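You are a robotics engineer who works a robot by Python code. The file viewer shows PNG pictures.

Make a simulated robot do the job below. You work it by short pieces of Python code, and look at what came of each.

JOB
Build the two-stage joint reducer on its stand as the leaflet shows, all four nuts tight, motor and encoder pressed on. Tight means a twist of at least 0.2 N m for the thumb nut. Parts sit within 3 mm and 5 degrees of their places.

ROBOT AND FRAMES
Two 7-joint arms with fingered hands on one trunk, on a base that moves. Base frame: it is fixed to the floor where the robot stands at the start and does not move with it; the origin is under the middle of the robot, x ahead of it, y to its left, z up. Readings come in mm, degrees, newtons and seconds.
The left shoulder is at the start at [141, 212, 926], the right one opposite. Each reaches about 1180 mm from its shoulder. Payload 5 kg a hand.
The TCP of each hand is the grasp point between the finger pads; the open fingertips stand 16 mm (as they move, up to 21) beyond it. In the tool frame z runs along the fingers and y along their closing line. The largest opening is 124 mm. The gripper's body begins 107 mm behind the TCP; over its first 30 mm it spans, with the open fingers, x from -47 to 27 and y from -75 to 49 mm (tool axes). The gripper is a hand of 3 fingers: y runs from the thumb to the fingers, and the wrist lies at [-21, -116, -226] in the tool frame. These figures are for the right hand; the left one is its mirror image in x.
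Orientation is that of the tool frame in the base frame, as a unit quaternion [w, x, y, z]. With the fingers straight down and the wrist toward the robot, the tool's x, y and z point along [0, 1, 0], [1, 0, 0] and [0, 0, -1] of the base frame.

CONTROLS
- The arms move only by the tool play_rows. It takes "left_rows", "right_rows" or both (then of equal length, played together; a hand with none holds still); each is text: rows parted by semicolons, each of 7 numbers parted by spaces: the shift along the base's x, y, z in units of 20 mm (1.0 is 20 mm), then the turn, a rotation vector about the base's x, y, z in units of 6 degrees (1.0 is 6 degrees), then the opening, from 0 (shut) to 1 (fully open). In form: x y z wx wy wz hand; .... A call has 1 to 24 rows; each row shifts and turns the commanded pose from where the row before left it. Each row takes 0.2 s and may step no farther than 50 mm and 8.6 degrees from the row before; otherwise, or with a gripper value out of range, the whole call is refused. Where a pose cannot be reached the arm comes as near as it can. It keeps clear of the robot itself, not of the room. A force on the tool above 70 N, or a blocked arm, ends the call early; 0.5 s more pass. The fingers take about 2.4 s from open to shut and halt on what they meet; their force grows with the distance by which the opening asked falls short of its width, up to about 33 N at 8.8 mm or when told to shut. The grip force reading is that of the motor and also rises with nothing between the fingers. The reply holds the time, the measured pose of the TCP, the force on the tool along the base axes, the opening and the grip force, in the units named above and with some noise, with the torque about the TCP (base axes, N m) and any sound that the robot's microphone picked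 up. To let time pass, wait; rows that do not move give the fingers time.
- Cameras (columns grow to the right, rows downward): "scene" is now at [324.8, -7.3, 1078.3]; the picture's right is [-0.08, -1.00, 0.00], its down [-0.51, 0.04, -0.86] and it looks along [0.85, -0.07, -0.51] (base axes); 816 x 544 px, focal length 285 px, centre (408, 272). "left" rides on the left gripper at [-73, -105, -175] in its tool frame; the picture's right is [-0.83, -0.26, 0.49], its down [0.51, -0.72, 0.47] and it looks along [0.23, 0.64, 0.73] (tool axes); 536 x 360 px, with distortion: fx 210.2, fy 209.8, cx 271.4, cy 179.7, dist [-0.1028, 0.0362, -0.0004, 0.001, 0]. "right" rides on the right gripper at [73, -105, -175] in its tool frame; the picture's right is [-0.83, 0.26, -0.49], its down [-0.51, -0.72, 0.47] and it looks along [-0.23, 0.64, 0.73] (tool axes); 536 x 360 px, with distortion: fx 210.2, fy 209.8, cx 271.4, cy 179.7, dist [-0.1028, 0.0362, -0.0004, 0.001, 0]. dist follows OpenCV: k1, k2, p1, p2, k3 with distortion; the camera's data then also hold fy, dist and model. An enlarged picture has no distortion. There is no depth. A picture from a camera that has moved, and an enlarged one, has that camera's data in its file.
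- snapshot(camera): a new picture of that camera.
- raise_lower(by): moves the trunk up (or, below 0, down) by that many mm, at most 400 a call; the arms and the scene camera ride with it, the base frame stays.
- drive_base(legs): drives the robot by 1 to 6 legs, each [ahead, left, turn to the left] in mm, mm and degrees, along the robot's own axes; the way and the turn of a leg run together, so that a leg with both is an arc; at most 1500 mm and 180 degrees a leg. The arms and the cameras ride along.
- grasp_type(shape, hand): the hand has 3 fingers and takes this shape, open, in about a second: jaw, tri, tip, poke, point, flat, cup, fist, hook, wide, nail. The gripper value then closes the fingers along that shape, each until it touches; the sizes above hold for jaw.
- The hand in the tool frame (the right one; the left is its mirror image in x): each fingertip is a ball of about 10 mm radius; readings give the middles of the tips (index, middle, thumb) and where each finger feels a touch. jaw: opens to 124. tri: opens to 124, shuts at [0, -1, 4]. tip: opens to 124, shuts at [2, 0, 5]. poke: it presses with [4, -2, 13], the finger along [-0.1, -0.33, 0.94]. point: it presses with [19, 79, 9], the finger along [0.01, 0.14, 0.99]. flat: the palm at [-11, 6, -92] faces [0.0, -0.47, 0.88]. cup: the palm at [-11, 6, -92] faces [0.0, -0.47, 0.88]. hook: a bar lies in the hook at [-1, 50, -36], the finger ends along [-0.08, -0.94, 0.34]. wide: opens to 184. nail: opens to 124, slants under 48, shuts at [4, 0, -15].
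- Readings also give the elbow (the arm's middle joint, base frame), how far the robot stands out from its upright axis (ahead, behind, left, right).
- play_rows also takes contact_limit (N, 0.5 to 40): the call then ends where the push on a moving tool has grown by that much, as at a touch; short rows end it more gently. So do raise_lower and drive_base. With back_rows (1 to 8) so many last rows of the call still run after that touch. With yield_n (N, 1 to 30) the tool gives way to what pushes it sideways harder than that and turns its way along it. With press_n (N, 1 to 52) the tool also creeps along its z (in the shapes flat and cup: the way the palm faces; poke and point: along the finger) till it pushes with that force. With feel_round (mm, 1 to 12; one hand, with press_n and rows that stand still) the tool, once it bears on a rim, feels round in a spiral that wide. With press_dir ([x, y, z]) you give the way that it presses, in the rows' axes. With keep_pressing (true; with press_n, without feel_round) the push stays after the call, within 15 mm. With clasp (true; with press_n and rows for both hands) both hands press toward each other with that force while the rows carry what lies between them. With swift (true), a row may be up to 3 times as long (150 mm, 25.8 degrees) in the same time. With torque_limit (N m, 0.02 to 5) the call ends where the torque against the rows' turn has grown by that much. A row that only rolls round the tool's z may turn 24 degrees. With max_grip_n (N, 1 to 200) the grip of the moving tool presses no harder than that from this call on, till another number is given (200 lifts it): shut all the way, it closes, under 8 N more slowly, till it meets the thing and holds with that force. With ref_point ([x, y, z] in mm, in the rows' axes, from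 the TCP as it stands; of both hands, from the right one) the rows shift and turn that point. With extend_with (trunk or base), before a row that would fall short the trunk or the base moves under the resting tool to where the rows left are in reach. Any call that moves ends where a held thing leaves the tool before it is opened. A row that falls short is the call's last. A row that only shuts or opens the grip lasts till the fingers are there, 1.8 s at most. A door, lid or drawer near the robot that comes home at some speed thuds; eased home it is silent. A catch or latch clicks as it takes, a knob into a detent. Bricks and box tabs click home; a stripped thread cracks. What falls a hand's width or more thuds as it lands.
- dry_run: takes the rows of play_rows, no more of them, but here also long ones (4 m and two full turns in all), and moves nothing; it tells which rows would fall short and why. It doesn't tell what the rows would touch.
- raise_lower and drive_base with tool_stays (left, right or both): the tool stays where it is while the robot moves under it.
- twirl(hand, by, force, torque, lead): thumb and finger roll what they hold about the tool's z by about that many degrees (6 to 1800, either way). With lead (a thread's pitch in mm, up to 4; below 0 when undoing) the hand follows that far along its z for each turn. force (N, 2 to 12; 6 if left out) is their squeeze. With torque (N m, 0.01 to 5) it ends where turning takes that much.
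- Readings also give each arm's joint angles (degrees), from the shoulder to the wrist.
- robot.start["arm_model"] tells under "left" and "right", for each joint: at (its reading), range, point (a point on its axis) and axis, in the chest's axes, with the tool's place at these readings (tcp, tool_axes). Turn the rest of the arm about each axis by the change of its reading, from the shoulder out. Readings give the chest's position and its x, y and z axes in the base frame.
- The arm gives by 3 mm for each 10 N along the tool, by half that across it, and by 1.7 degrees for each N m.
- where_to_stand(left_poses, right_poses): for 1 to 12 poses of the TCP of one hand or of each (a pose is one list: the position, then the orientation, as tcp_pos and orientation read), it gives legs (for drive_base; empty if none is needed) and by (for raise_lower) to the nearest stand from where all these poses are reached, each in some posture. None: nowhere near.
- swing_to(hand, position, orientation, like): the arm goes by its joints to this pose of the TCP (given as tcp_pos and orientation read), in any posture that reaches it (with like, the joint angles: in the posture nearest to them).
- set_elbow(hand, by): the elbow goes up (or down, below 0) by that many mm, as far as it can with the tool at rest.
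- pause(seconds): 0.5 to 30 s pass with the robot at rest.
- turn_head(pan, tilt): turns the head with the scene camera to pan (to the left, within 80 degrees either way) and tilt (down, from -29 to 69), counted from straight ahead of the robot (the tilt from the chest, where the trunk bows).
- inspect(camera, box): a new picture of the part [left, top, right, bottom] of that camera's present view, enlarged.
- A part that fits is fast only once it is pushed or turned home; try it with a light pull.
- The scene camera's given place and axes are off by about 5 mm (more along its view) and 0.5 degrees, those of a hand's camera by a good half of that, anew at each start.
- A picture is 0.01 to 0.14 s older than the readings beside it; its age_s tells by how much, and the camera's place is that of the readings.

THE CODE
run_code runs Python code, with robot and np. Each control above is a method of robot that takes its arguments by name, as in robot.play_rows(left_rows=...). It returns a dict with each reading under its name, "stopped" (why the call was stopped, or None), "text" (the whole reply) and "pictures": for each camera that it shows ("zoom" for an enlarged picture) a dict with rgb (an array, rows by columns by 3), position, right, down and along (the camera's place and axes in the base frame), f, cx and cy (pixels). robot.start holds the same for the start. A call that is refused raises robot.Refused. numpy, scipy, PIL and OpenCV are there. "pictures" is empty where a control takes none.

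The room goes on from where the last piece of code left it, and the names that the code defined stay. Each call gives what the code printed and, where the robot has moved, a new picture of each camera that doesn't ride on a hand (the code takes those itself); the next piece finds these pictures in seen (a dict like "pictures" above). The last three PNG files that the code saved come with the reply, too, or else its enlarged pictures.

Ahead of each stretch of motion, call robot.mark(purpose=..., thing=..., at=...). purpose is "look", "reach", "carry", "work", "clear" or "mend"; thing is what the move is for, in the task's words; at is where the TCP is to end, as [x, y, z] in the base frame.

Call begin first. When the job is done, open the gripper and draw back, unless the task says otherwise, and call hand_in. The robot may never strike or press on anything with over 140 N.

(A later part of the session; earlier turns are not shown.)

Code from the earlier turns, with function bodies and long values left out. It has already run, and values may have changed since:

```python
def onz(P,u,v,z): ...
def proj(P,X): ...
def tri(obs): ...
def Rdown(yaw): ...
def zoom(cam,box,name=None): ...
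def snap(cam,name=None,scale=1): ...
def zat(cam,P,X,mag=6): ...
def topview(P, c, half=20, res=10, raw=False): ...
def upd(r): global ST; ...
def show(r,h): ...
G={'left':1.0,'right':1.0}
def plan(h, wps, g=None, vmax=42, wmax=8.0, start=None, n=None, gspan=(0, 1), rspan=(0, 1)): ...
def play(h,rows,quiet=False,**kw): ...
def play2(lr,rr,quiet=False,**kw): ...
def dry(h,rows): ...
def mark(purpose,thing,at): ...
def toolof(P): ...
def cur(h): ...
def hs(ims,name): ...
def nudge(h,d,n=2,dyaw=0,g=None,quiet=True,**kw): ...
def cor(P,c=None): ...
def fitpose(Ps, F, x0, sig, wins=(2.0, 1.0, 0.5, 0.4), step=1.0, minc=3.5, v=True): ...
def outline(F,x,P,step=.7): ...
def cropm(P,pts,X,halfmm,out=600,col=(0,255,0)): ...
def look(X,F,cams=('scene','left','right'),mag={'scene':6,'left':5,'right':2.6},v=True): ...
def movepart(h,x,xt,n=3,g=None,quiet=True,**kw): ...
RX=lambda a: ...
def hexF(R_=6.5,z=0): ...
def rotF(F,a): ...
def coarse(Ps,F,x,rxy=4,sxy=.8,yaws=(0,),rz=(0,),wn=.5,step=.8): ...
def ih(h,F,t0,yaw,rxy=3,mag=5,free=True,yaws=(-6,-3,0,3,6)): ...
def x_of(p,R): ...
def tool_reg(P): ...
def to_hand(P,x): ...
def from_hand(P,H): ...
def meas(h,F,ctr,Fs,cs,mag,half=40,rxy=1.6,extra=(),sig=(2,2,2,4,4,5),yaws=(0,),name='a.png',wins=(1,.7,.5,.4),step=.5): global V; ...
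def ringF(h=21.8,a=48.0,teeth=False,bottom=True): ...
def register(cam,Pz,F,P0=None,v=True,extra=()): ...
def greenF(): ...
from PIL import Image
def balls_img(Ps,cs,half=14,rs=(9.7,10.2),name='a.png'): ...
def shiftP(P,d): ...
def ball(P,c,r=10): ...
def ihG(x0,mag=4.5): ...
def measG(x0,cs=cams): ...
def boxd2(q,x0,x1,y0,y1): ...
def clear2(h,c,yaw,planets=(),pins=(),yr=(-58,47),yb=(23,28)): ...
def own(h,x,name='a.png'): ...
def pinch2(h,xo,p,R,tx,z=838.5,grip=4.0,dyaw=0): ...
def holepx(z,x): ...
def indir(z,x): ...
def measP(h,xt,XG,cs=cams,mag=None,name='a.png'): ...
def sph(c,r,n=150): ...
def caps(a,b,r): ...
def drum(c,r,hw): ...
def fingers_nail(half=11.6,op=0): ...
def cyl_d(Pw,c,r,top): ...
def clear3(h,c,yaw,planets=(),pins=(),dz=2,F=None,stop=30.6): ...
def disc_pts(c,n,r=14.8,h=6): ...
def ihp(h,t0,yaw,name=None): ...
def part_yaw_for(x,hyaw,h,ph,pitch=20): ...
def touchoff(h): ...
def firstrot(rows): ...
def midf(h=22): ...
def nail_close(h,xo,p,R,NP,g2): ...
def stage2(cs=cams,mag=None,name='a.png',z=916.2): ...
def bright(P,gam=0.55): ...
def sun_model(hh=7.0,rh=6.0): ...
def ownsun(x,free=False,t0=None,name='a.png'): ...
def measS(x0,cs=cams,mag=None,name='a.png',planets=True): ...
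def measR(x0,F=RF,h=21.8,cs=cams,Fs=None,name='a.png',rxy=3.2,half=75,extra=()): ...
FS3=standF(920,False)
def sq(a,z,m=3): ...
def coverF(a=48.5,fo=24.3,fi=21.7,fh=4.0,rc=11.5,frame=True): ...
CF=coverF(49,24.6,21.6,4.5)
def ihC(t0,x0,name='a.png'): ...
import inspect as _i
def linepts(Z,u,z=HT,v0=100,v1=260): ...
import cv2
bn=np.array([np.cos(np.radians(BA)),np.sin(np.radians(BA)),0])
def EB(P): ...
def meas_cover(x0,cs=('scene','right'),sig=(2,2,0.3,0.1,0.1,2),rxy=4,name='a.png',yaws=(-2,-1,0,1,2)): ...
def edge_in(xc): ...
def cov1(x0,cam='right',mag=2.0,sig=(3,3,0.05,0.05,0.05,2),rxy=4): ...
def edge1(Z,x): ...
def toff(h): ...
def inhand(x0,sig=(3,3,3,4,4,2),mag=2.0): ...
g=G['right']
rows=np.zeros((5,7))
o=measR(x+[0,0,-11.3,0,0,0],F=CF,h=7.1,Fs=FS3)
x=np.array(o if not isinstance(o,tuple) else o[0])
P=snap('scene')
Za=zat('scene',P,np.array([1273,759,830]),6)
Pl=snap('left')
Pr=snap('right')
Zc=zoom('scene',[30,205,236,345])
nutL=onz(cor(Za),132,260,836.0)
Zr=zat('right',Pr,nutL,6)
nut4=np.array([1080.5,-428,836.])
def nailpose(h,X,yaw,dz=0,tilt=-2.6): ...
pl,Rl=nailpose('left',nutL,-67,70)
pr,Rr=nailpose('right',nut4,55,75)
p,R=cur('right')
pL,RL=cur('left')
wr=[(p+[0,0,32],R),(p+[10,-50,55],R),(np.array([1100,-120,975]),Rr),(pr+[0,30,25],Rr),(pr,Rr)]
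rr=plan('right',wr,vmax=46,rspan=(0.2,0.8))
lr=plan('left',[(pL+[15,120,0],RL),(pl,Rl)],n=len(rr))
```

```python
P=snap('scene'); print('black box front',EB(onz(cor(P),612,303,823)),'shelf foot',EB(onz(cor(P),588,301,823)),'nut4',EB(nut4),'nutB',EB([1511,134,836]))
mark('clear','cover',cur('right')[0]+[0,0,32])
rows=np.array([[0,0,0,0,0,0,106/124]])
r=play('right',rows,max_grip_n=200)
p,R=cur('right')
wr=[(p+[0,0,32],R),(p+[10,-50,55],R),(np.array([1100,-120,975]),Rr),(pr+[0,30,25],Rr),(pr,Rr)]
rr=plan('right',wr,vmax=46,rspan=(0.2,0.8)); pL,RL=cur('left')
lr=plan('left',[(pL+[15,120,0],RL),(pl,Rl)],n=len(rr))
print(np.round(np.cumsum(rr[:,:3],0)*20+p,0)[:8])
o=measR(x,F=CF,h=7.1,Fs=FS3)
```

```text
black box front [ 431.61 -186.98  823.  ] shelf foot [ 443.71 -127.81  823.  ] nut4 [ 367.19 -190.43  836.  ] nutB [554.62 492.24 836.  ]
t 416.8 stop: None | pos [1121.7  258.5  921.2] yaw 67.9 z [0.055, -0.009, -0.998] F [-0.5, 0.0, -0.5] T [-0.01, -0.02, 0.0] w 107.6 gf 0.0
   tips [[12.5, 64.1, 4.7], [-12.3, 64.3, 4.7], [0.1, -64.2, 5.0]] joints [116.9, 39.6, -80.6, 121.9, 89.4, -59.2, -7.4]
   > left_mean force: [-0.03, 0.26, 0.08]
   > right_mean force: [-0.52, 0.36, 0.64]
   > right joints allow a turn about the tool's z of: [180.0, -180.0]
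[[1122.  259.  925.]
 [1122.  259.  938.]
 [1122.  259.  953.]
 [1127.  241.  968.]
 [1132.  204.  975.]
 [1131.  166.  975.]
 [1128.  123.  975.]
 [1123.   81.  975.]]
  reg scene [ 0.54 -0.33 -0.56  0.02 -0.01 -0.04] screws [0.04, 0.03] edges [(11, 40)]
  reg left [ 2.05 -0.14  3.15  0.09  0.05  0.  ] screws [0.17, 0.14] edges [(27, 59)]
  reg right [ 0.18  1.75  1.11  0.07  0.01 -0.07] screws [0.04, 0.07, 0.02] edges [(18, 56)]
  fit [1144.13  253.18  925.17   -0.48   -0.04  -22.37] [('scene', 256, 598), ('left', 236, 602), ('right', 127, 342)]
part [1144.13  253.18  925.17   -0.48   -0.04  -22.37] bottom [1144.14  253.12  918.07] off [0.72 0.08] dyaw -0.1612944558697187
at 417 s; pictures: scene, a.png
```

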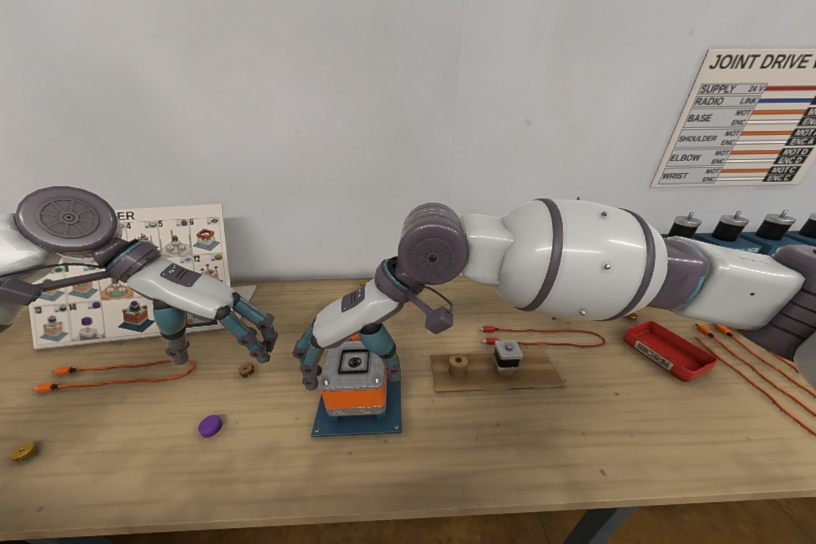

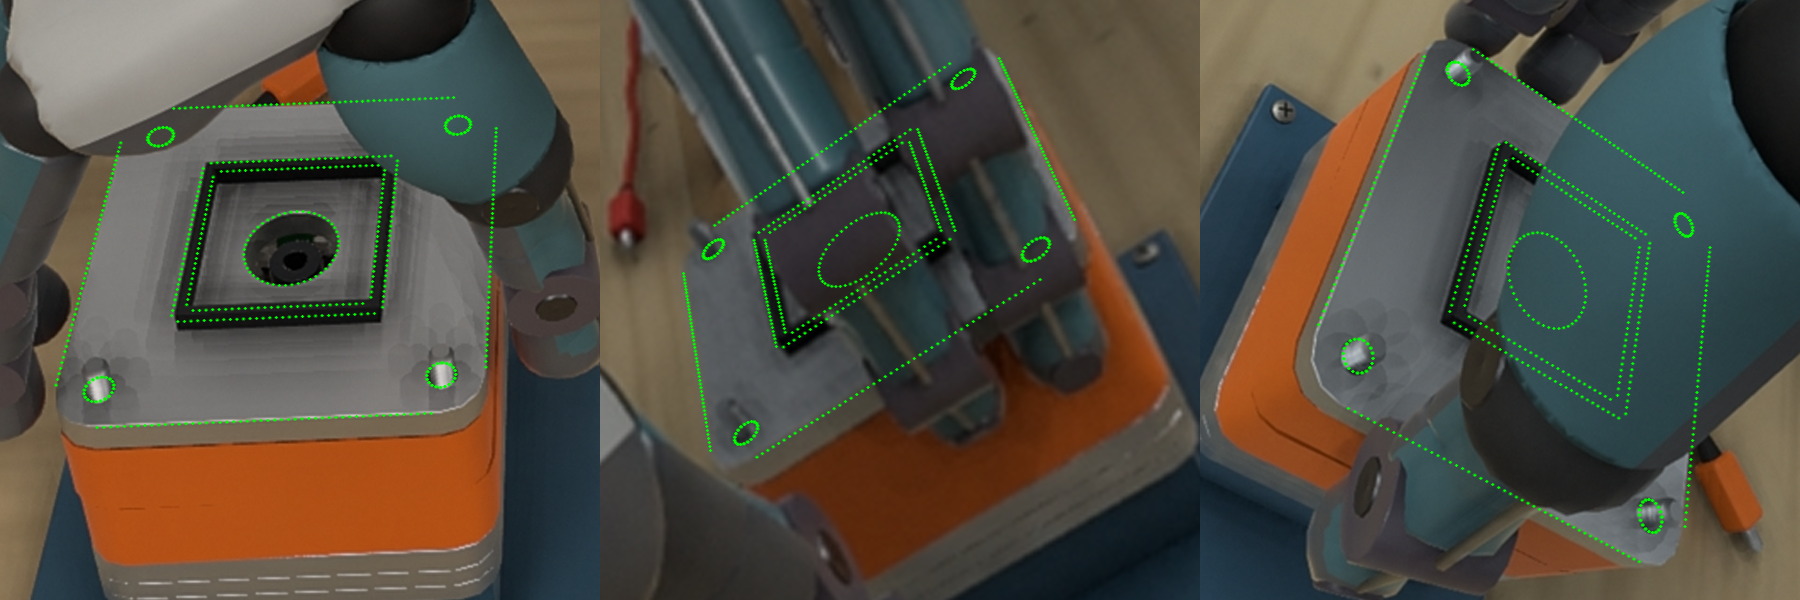

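```python
pr,Rr=nailpose('right',nut4,58,80); pr=pr-15*bn
mark('reach','thumb nuts',pr)
wr=[(p+[0,0,36],R),(p+[10,-50,58],R),(np.array([1090,-120,975]),Rr),(pr+[0,30,25],Rr),(pr,Rr)]
rr=plan('right',wr,vmax=46,rspan=(0.2,0.8))
lr=plan('left',[(pL+[15,120,0],RL),(pl,Rl)],n=len(rr))
r=play2(lr,rr)
Pl=snap('left'); Pr=snap('right'); hs([Pl['rgb'],Pr['rgb']],'a.png')
Zl=zat('left',Pl,nutL,6); Zr=zat('right',Pr,nut4,6); hs([Zl['rgb'],Zr['rgb']],'b.png')
print(proj(cor(Zl),nutL),proj(cor(Zr),nut4))
```

```text
t 421.9 stop: None | pos [1279.8  757.1  884.7] yaw -67.0 z [0.019, -0.043, -0.999] F [-0.5, 0.6, 0.6] T [-0.05, 0.02, 0.0] w 114.7 gf 0.1
   tips [[-11.7, 66.3, 5.4], [11.6, 67.1, 5.3], [-0.9, -68.1, 3.9]] joints [89.6, 101.2, -65.6, 104.8, 126.3, -53.0, -56.2]
   > left joints allow a turn about the tool's z of: [140.0, -150.0]
   > right joints allow a turn about the tool's z of: [250.0, -80.0]
t 421.9 stop: None | pos [1068.3 -421.5  896.4] yaw 57.8 z [0.024, 0.039, -0.999] F [-0.8, 0.2, 0.3] T [0.02, 0.01, 0.02] w 107.0 gf 0.0
   tips [[13.8, 62.7, 4.7], [-11.7, 62.7, 5.4], [0.1, -64.2, 5.0]] joints [111.4, 65.1, -72.1, 58.3, 121.5, -89.6, -84.7]
   > left joints allow a turn about the tool's z of: [140.0, -150.0]
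   > right joints allow a turn about the tool's z of: [250.0, -80.0]
[266.   172.97] [270.15 175.37]
at 422 s; pictures: scene, a.png, b.png
```

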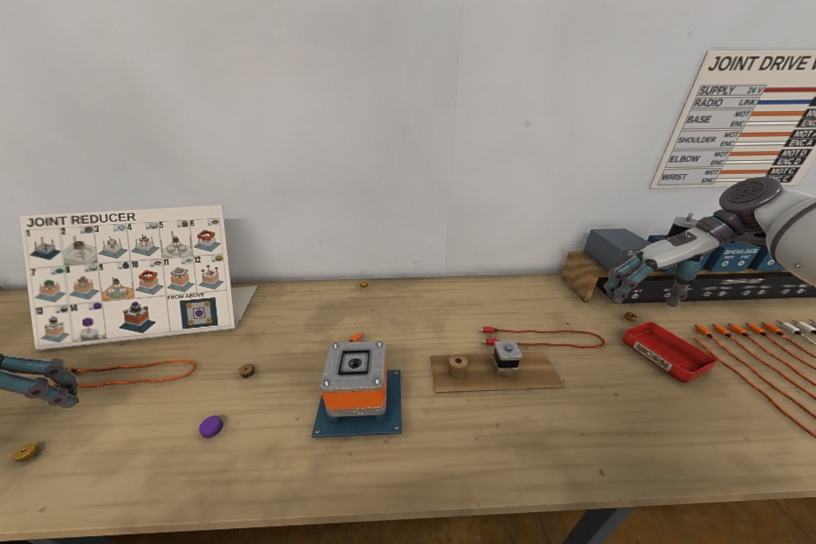

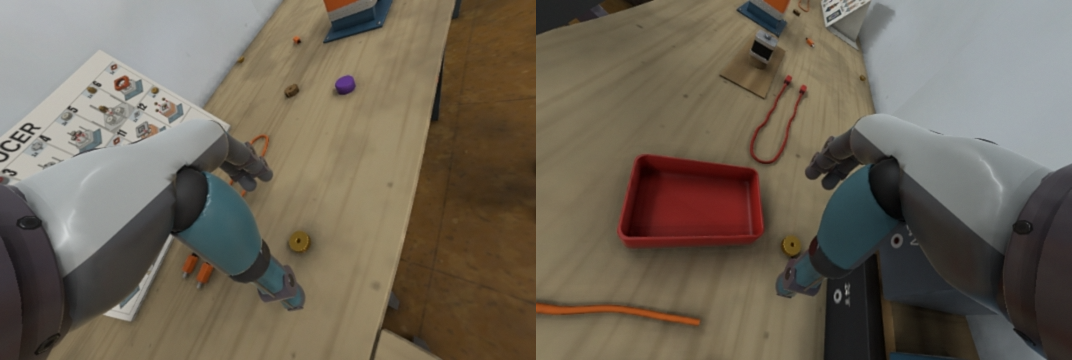

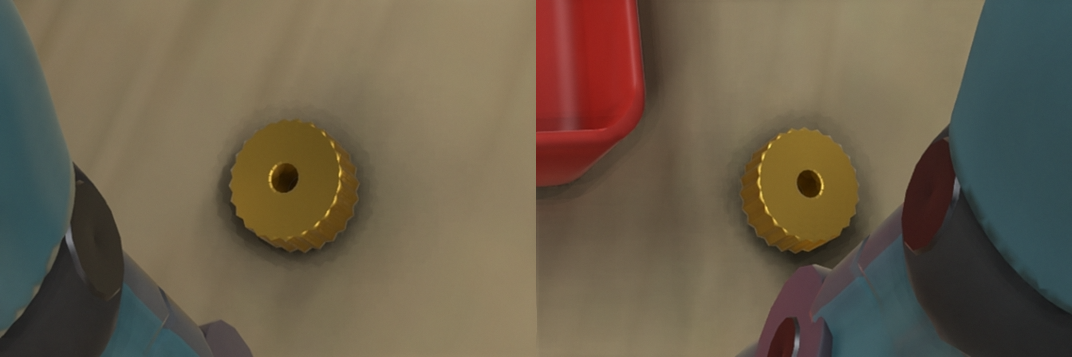

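```python
P=snap('scene')
Zc=zoom('scene',[110,250,236,334]); Image.fromarray(Zc['rgb']).save('c.png')
Zs=zat('scene',P,nutL,6)
print(tri([(cor(Zs),132,260),(cor(Zl),283,177)]))
Zs4=zat('scene',P,nut4,6); Image.fromarray(Zs4['rgb']).save('b.png')
Image.fromarray(np.hstack([cropm(Zl,[],nutL,24,700),cropm(Zr,[],nut4,24,700)])).save('a.png')
```

```text
(array([1270.72,  759.88,  839.48]), [3.11, 3.11])
at 422 s; pictures: c.png, b.png, a.png
```

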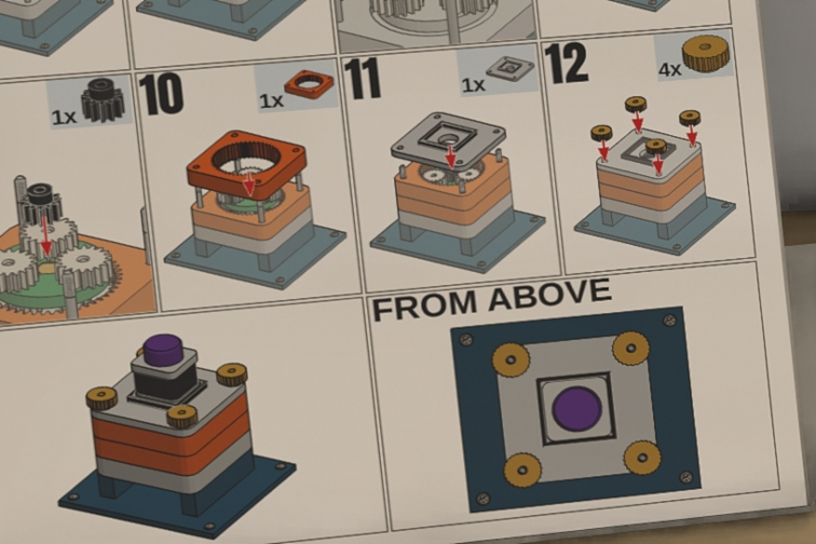

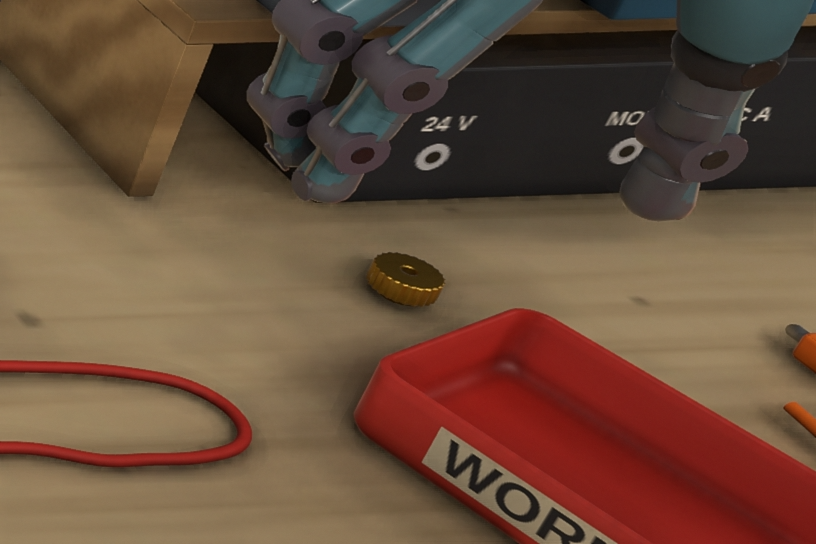

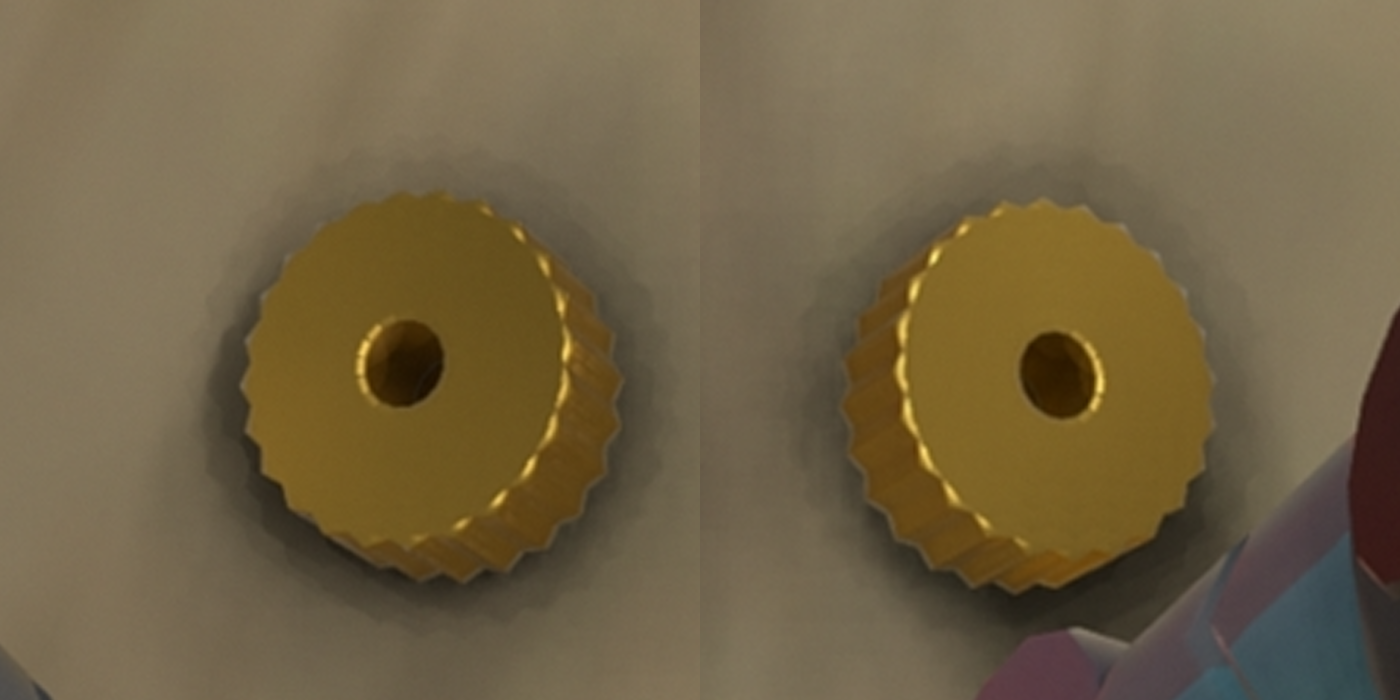

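```python
def nutF(r1=12.0,r0=11.2,n=24,z=0,hole=3.05):
    F=[('circ',np.zeros(3),hole)] if hole else []
    for k in range(n):
        a=2*np.pi*k/n; b=np.pi/n
        t=np.array([r1*np.cos(a),r1*np.sin(a),z])
        for s in (-1,1): F.append(('line',t,np.array([r0*np.cos(a+s*b),r0*np.sin(a+s*b),z])))
    return F
NF=nutF()
NF0=[('circ',np.zeros(3),3.05),('circ',np.zeros(3),11.6)]
Pr=snap('right'); Zr=zat('right',Pr,nut4,6)
X4,res=tri([(cor(Zs4),409,269.5),(cor(Zr),*(np.array([273.5,183.5])))]); print(X4,res)
tv=[]
for z in (833,823):
    t=topview(Zr,np.array([X4[0],X4[1],z]),half=20,res=17); tv.append(t if not isinstance(t,tuple) else t[0])
for z in (833,823):
    t=topview(Zs4,np.array([X4[0],X4[1],z]),half=20,res=17); tv.append(t if not isinstance(t,tuple) else t[0])
print(tv[0].shape)
for t in tv:
    c=t.shape[0]//2
    cv2.circle(t,(c,c),int(12*17),(0,255,0),1); cv2.circle(t,(c,c),int(3*17),(0,255,0),1)
Image.fromarray(np.vstack([np.hstack(tv[:2]),np.hstack(tv[2:])])).save('a.png')
```

```text
[1081.6  -429.56  835.04] [0.12, 0.12]
(681, 681, 3)
at 422 s; pictures: a.png
```

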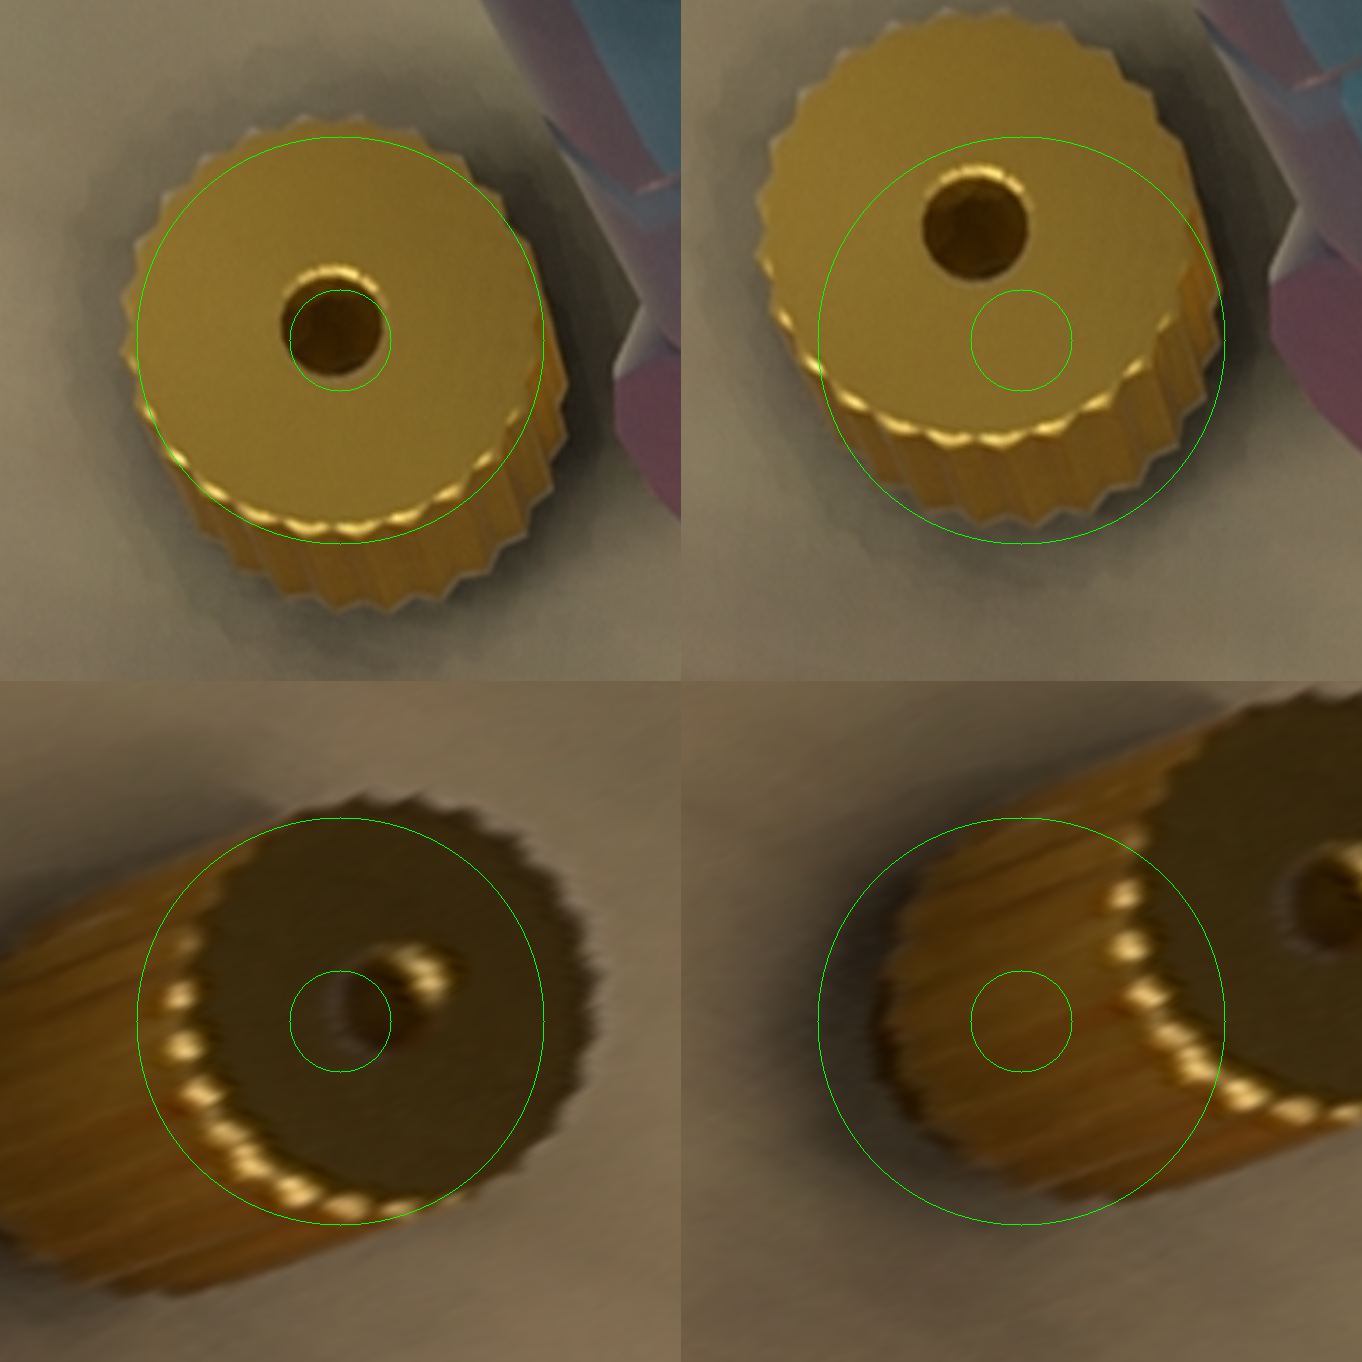

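```python
import dis,io
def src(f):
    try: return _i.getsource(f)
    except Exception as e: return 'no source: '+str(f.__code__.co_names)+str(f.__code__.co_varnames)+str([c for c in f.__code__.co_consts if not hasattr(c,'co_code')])
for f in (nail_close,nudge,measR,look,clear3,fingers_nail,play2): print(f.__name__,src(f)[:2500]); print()
r=robot.grasp_type(shape='nail',hand='left'); upd(r); G['left']=1.0
r=robot.grasp_type(shape='nail',hand='right'); upd(r); G['right']=1.0
show(r,'left'); show(r,'right')
```

```text
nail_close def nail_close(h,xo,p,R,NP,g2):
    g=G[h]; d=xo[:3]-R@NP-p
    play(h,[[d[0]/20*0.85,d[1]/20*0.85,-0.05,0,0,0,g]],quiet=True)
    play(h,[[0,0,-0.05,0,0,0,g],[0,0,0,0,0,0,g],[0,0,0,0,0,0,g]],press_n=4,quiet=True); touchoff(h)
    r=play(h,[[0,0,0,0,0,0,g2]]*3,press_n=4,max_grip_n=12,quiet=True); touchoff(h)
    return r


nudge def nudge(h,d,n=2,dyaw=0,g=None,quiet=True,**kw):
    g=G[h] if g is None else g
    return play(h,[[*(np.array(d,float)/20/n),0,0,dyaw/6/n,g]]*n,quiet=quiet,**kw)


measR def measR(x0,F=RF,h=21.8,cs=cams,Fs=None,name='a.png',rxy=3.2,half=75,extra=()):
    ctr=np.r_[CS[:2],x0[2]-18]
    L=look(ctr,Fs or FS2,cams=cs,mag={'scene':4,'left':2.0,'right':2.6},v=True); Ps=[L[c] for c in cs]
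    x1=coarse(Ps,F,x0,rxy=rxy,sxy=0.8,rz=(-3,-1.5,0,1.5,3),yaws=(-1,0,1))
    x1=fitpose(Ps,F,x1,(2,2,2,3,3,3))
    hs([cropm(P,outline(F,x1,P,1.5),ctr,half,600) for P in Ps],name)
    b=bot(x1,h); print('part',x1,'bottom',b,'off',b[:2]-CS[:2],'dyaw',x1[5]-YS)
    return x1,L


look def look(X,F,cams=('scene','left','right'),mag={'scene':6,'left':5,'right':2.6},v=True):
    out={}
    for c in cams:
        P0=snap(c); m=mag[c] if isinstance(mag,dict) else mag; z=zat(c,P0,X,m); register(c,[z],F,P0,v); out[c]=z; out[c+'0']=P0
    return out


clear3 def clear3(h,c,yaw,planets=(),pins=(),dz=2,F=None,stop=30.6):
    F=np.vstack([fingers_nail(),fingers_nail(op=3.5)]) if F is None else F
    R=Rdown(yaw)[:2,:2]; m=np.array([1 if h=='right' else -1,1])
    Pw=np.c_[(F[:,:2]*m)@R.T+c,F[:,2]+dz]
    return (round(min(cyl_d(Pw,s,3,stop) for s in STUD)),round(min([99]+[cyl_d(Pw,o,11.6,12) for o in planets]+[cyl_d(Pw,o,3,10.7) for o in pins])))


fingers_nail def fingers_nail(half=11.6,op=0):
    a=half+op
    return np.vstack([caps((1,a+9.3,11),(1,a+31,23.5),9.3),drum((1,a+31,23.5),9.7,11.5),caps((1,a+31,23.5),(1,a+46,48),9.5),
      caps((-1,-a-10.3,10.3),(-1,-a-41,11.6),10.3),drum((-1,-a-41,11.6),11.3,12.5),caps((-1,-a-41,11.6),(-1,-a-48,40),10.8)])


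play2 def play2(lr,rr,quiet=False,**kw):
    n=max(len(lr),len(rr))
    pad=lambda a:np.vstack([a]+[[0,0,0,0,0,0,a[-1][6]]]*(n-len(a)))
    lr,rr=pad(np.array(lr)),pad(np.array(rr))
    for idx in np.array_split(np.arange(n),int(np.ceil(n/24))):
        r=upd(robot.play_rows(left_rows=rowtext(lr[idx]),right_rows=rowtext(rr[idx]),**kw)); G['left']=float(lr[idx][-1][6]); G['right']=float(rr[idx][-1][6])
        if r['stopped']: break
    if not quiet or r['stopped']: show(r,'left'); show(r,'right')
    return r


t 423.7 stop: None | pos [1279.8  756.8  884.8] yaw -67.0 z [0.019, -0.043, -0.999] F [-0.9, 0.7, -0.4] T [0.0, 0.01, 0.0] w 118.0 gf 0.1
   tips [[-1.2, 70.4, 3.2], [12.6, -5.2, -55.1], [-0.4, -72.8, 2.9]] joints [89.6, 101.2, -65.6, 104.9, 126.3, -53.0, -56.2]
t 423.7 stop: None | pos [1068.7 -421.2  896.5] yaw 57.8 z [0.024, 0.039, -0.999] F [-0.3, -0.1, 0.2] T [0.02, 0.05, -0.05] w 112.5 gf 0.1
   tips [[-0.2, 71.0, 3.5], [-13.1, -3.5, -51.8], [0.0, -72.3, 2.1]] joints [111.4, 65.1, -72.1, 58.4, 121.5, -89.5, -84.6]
at 424 s; pictures: scene
```

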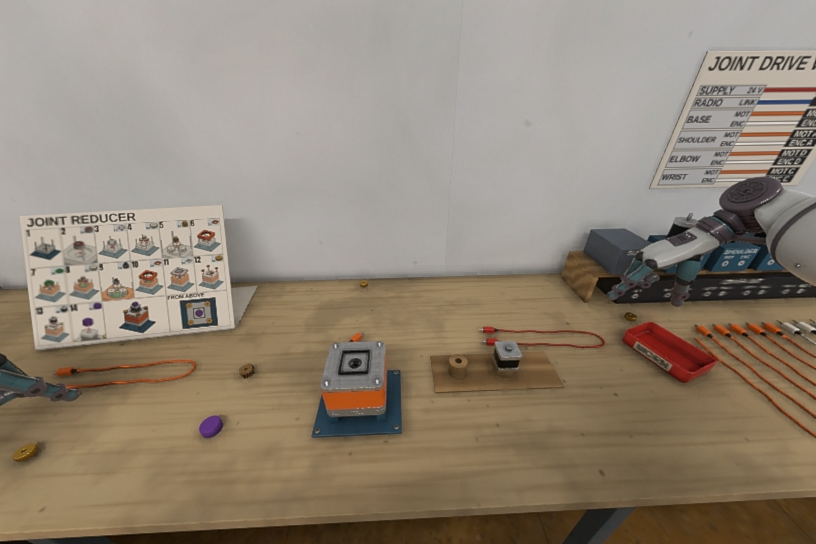

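```python
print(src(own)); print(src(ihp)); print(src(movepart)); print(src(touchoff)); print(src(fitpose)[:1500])
NF=nutF(12.35,11.7,24,0,3.1)
Pr=snap('right'); Ps=snap('scene')
Zb=zat('right',Pr,nut4-40*bn,3); Image.fromarray(Zb['rgb']).save('a.png')
for (u,v) in [(525,311),(383,356)]: print(EB(onz(cor(Zs4),u,v,845)),EB(onz(cor(Zs4),u,v,840)))
for (u,v) in [(226,236),(222,168)]: print(EB(onz(cor(Pr),u,v,845)),EB(onz(cor(Pr),u,v,840)))
print(EB(X4))
```

```text
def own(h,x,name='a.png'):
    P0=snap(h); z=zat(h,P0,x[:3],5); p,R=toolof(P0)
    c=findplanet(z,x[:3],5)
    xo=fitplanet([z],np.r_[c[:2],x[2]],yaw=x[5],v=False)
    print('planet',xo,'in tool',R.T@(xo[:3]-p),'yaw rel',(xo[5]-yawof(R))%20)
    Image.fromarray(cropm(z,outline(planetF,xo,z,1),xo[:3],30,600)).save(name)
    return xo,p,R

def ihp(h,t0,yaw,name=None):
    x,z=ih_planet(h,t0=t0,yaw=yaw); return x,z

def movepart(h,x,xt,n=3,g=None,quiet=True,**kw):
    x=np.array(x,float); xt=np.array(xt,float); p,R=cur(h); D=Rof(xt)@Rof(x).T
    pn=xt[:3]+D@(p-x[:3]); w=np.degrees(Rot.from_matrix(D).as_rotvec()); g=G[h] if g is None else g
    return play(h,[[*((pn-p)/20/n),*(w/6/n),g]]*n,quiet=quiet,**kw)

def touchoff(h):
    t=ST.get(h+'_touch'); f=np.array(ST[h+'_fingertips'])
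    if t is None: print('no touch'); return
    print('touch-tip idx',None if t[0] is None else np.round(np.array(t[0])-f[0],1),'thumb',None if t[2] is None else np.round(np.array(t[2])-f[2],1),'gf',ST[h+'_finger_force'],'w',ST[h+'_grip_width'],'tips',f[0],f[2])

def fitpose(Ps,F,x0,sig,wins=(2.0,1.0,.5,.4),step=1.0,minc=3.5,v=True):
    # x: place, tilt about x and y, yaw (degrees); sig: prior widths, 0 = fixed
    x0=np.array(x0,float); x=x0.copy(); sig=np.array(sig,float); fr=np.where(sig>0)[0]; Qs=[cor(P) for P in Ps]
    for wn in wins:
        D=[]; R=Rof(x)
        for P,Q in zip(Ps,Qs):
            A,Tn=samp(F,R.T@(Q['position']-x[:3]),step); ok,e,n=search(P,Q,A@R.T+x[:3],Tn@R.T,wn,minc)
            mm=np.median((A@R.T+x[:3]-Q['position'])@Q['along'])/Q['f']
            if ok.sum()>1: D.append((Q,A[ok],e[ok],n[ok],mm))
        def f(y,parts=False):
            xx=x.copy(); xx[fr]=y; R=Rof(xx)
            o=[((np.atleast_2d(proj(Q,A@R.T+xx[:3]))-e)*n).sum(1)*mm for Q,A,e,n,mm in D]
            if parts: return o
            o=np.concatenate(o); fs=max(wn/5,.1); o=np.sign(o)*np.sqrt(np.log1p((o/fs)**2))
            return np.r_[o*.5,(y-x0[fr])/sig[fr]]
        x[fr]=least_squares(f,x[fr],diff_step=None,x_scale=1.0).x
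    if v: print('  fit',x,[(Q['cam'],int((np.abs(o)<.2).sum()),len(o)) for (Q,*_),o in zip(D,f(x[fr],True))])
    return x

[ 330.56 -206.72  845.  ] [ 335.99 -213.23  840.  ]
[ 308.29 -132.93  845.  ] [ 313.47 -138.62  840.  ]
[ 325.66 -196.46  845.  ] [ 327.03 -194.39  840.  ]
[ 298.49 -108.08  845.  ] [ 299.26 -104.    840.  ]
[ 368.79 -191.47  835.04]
at 426 s; pictures: a.png
```

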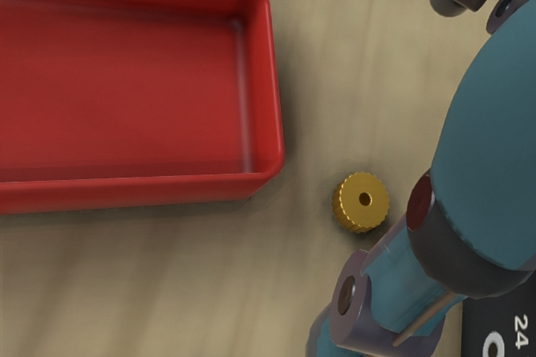

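```python
def fitnut(Zs,x0,rxy=5,sig=(2,2,0,0,0,6),v=False):
    x0=np.array(x0,float)
    x=coarse(Zs,NF0c,x0,rxy=rxy,sxy=0.6)
    x=fitpose(Zs,NF0c,x,(2,2,sig[2],0,0,0),v=False)
    ys=np.arange(0,15,1.0); sc=[]
    x=coarse(Zs,NF,x,rxy=0.3,sxy=0.3,yaws=ys-7,wn=0.25,step=0.5)
    return fitpose(Zs,NF,x,sig,wins=(0.8,0.5,0.35),step=0.5,v=v)
NF0c=[('circ',np.zeros(3),3.1),('circ',np.zeros(3),12.05)]
def ownnut(h,x,rxy=5):
    P0=snap(h); z=zat(h,P0,x[:3],6); p,R=toolof(P0)
    xo=fitnut([z],x,rxy,v=True)
    print(h,'nut',xo,'in tool',R.T@(xo[:3]-p))
    return xo,p,R,cropm(z,outline(NF,xo,z,1),xo[:3],26,500)
xL,pL,RL,i1=ownnut('left',np.r_[1273,759,835.5,0,0,0],rxy=7)
xR,pR,RR,i2=ownnut('right',np.r_[X4,0,0,0])
hs([i1,i2],'a.png')
```

```text
fit [1269.17  760.18  835.5     0.      0.      3.99] [('left', 155, 180)]
left nut [1269.17  760.18  835.5     0.      0.      3.99] in tool [-6.73 -8.98 49.48]
  fit [1081.72 -429.05  835.04    0.      0.      7.16] [('right', 155, 180)]
right nut [1081.72 -429.05  835.04    0.      0.      7.16] in tool [-14.19  -5.82  60.46]
at 430 s; pictures: a.png
```

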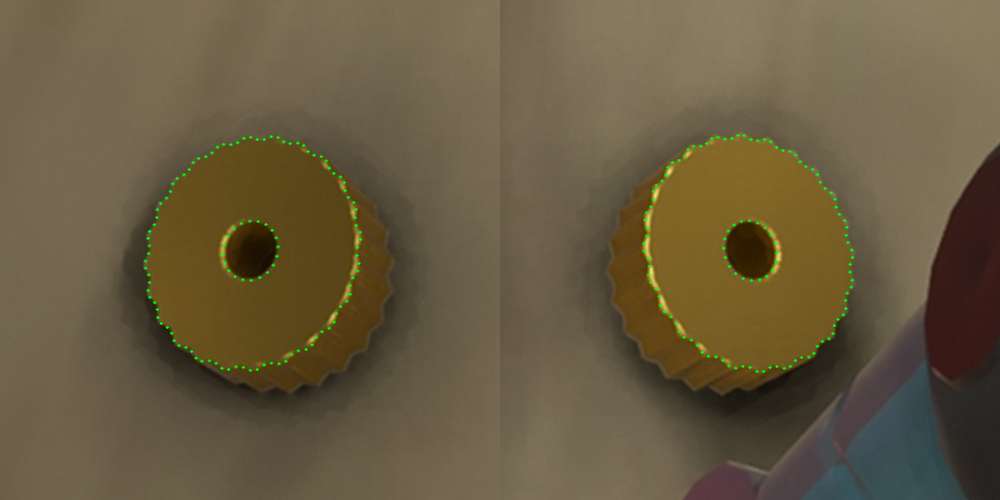

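```python
pl,Rl=nailpose('left',xL[:3],-67,14); pr,Rr=nailpose('right',xR[:3],62,14)
mark('reach','thumb nuts',pr-[0,0,14])
def approach(h,pt,Rt,g=36/124,zw=850):
    a=plan(h,[(np.r_[pt[:2],max(zw,pt[2]+8)],Rt)],g=g,n=9,gspan=(0,0.15))
    dz=pt[2]-max(zw,pt[2]+8)
    b=np.array([[0,0,dz/20*f,0,0,0,g] for f in (0.3,0.4,0.3)])
    return np.vstack([a,b])
lr=approach('left',pl,Rl); rr=approach('right',pr,Rr)
print(dry('left',lr),dry('right',rr)); print(np.round(rr,2))
```

```text
True True
[[ 0.02 -0.01 -0.08 -0.   -0.    0.02  0.47]
 [ 0.07 -0.04 -0.23 -0.   -0.    0.07  0.29]
 [ 0.11 -0.06 -0.33 -0.   -0.    0.1   0.29]
 [ 0.11 -0.06 -0.34 -0.   -0.    0.1   0.29]
 [ 0.11 -0.06 -0.34 -0.   -0.    0.1   0.29]
 [ 0.11 -0.06 -0.34 -0.   -0.    0.1   0.29]
 [ 0.11 -0.06 -0.33 -0.   -0.    0.1   0.29]
 [ 0.07 -0.04 -0.23 -0.   -0.    0.07  0.29]
 [ 0.02 -0.01 -0.08 -0.   -0.    0.02  0.29]
 [ 0.    0.   -0.33  0.    0.    0.    0.29]
 [ 0.    0.   -0.44  0.    0.    0.    0.29]
 [ 0.    0.   -0.33  0.    0.    0.    0.29]]
at 430 s; pictures: scene
```

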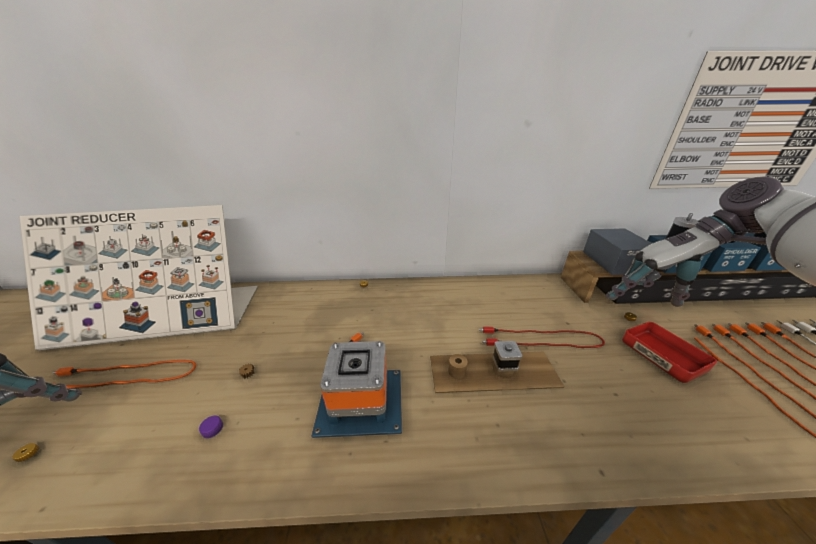

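```python
lr=approach('left',pl,Rl,zw=856); rr=approach('right',pr,Rr,zw=856)
r=play2(lr,rr)
xL,pL,RL,i1=ownnut('left',xL); xR,pR,RR,i2=ownnut('right',xR)
hs([i1,i2],'a.png')
Pl=snap('left'); Pr=snap('right'); hs([Pl['rgb'],Pr['rgb']],'b.png')
```

```text
t 435.2 stop: None | pos [1278.3  756.7  826.5] yaw -66.6 z [0.021, -0.041, -0.999] F [0.3, 0.4, 0.8] T [0.0, -0.01, 0.0] w 36.4 gf 0.1
   tips [[-4.7, 28.1, -14.6], [13.0, -3.8, -56.5], [-3.8, -28.5, -16.2]] joints [86.9, 100.1, -69.8, 104.6, 127.1, -46.9, -59.9]
   > left joints allow a turn about the tool's z of: [140.0, -30.0]
   > right joints allow a turn about the tool's z of: [260.0, -70.0]
t 435.2 stop: None | pos [1086.1 -429.   828.3] yaw 61.8 z [0.019, 0.043, -0.999] F [1.3, -0.1, 0.4] T [-0.02, 0.02, 0.01] w 35.5 gf 0.0
   tips [[3.5, 28.2, -14.5], [-13.8, -3.5, -56.7], [2.9, -29.1, -15.1]] joints [107.0, 59.7, -71.0, 49.7, 120.4, -90.3, -93.4]
   > left joints allow a turn about the tool's z of: [140.0, -30.0]
   > right joints allow a turn about the tool's z of: [260.0, -70.0]
  fit [1270.71  760.24  835.5     0.      0.      3.94] [('left', 116, 153)]
left nut [1270.71  760.24  835.5     0.      0.      3.94] in tool [-4.06 -6.91 -8.04]
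  fit [1080.31 -428.59  835.04    0.      0.      7.13] [('right', 144, 164)]
right nut [1080.31 -428.59  835.04    0.      0.      7.13] in tool [ 3.93 -3.97 -7.84]
at 435 s; pictures: scene, a.png, b.png
```

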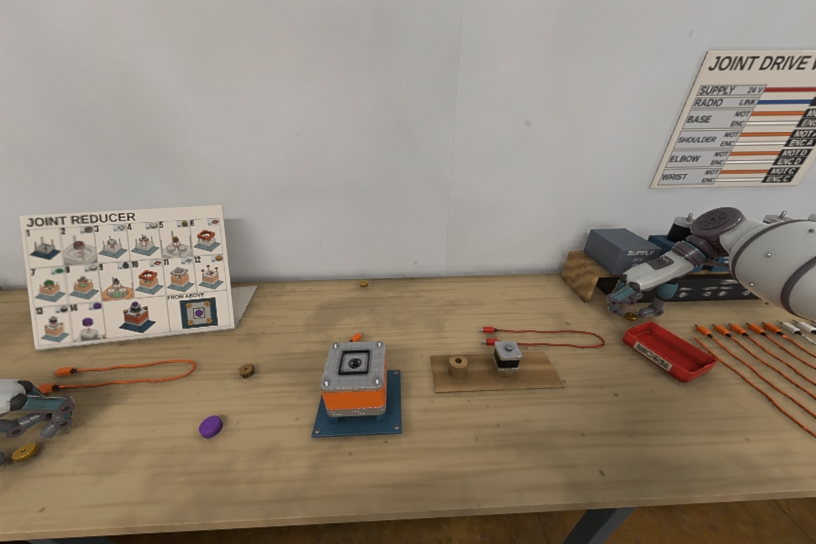

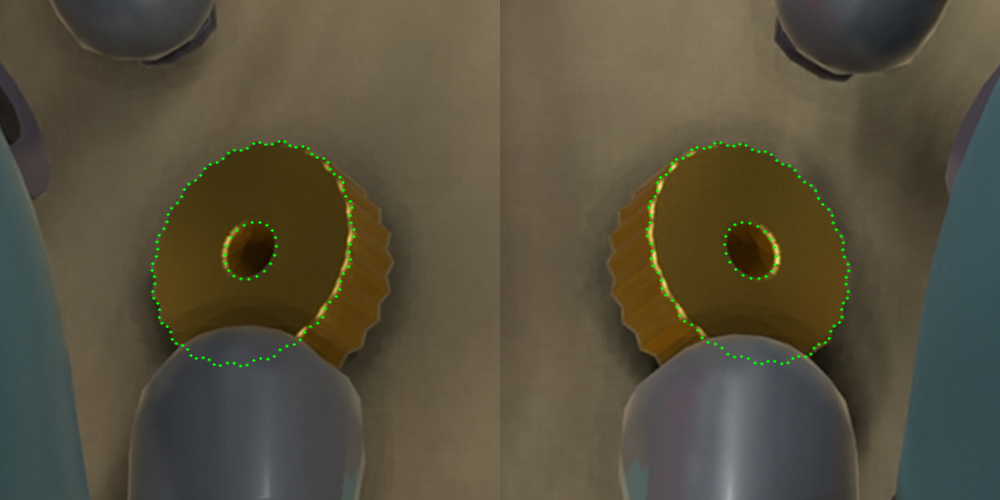

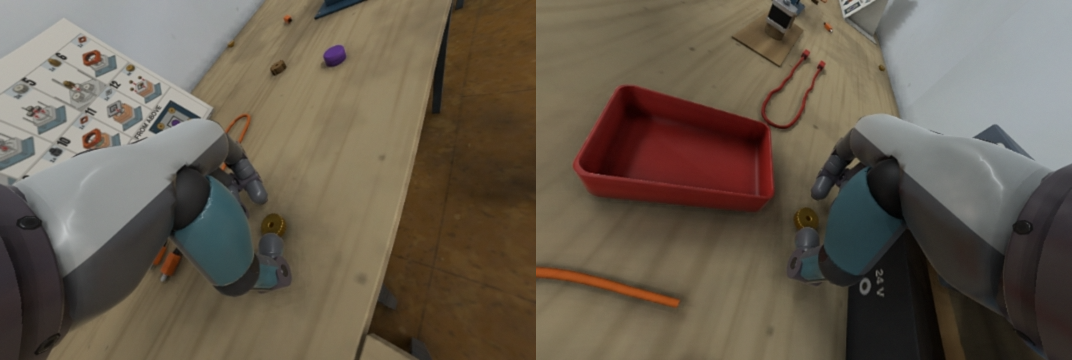

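```python
NPR=np.array([3.2,-3.0,-20.3]); NPL=np.array([-3.6,-4.0,-21.0])
def down_rows(h,xo,p,R,NP,left=2.0):
    d=xo[:3]-R@NP-p; d[2]+=left
    rows=np.zeros((3,7)); rows[:,6]=G[h]; rows[0,:3]=[d[0]*.9,d[1]*.9,d[2]*0.2]; rows[1,2]=d[2]*0.5; rows[2,2]=d[2]*0.3; rows[:,:3]/=20
    print(h,d); return rows
r=play2(down_rows('left',xL,pL,RL,NPL),down_rows('right',xR,pR,RR,NPR),contact_limit=3)
xL,pL,RL,i1=ownnut('left',xL); xR,pR,RR,i2=ownnut('right',xR)
hs([i1,i2],'a.png')
```

```text
left [ -1.35   1.96 -11.08]
right [ -0.87   0.02 -10.49]
t 436.2 stop: None | pos [1274.7  757.6  816.9] yaw -66.6 z [0.021, -0.041, -0.999] F [-0.5, 0.3, 0.2] T [-0.01, 0.03, 0.0] w 36.4 gf 0.0
   tips [[-4.7, 28.1, -14.6], [13.0, -3.8, -56.5], [-3.8, -28.5, -16.2]] joints [86.4, 100.0, -70.7, 104.4, 127.6, -45.8, -61.1]
   > left joints allow a turn about the tool's z of: [140.0, -30.0]
   > right joints allow a turn about the tool's z of: [260.0, -70.0]
t 436.2 stop: None | pos [1084.9 -430.   817.3] yaw 61.6 z [0.02, 0.04, -0.999] F [-0.3, 0.7, -0.4] T [-0.01, -0.02, -0.01] w 35.5 gf 0.0
   tips [[3.5, 28.2, -14.5], [-13.8, -3.5, -56.7], [2.9, -29.1, -15.1]] joints [106.0, 59.5, -70.8, 49.2, 120.3, -89.9, -94.1]
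   > left joints allow a turn about the tool's z of: [140.0, -30.0]
   > right joints allow a turn about the tool's z of: [260.0, -70.0]
  fit [1268.78  760.7   835.5     0.      0.      3.8 ] [('left', 117, 173)]
left nut [1268.78  760.7   835.5     0.      0.      3.8 ] in tool [ -3.76  -4.27 -19.56]
  fit [1081.54 -428.98  835.04    0.      0.      8.23] [('right', 146, 176)]
right nut [1081.54 -428.98  835.04    0.      0.      8.23] in tool [  3.57  -2.14 -18.31]
at 436 s; pictures: scene, a.png
```

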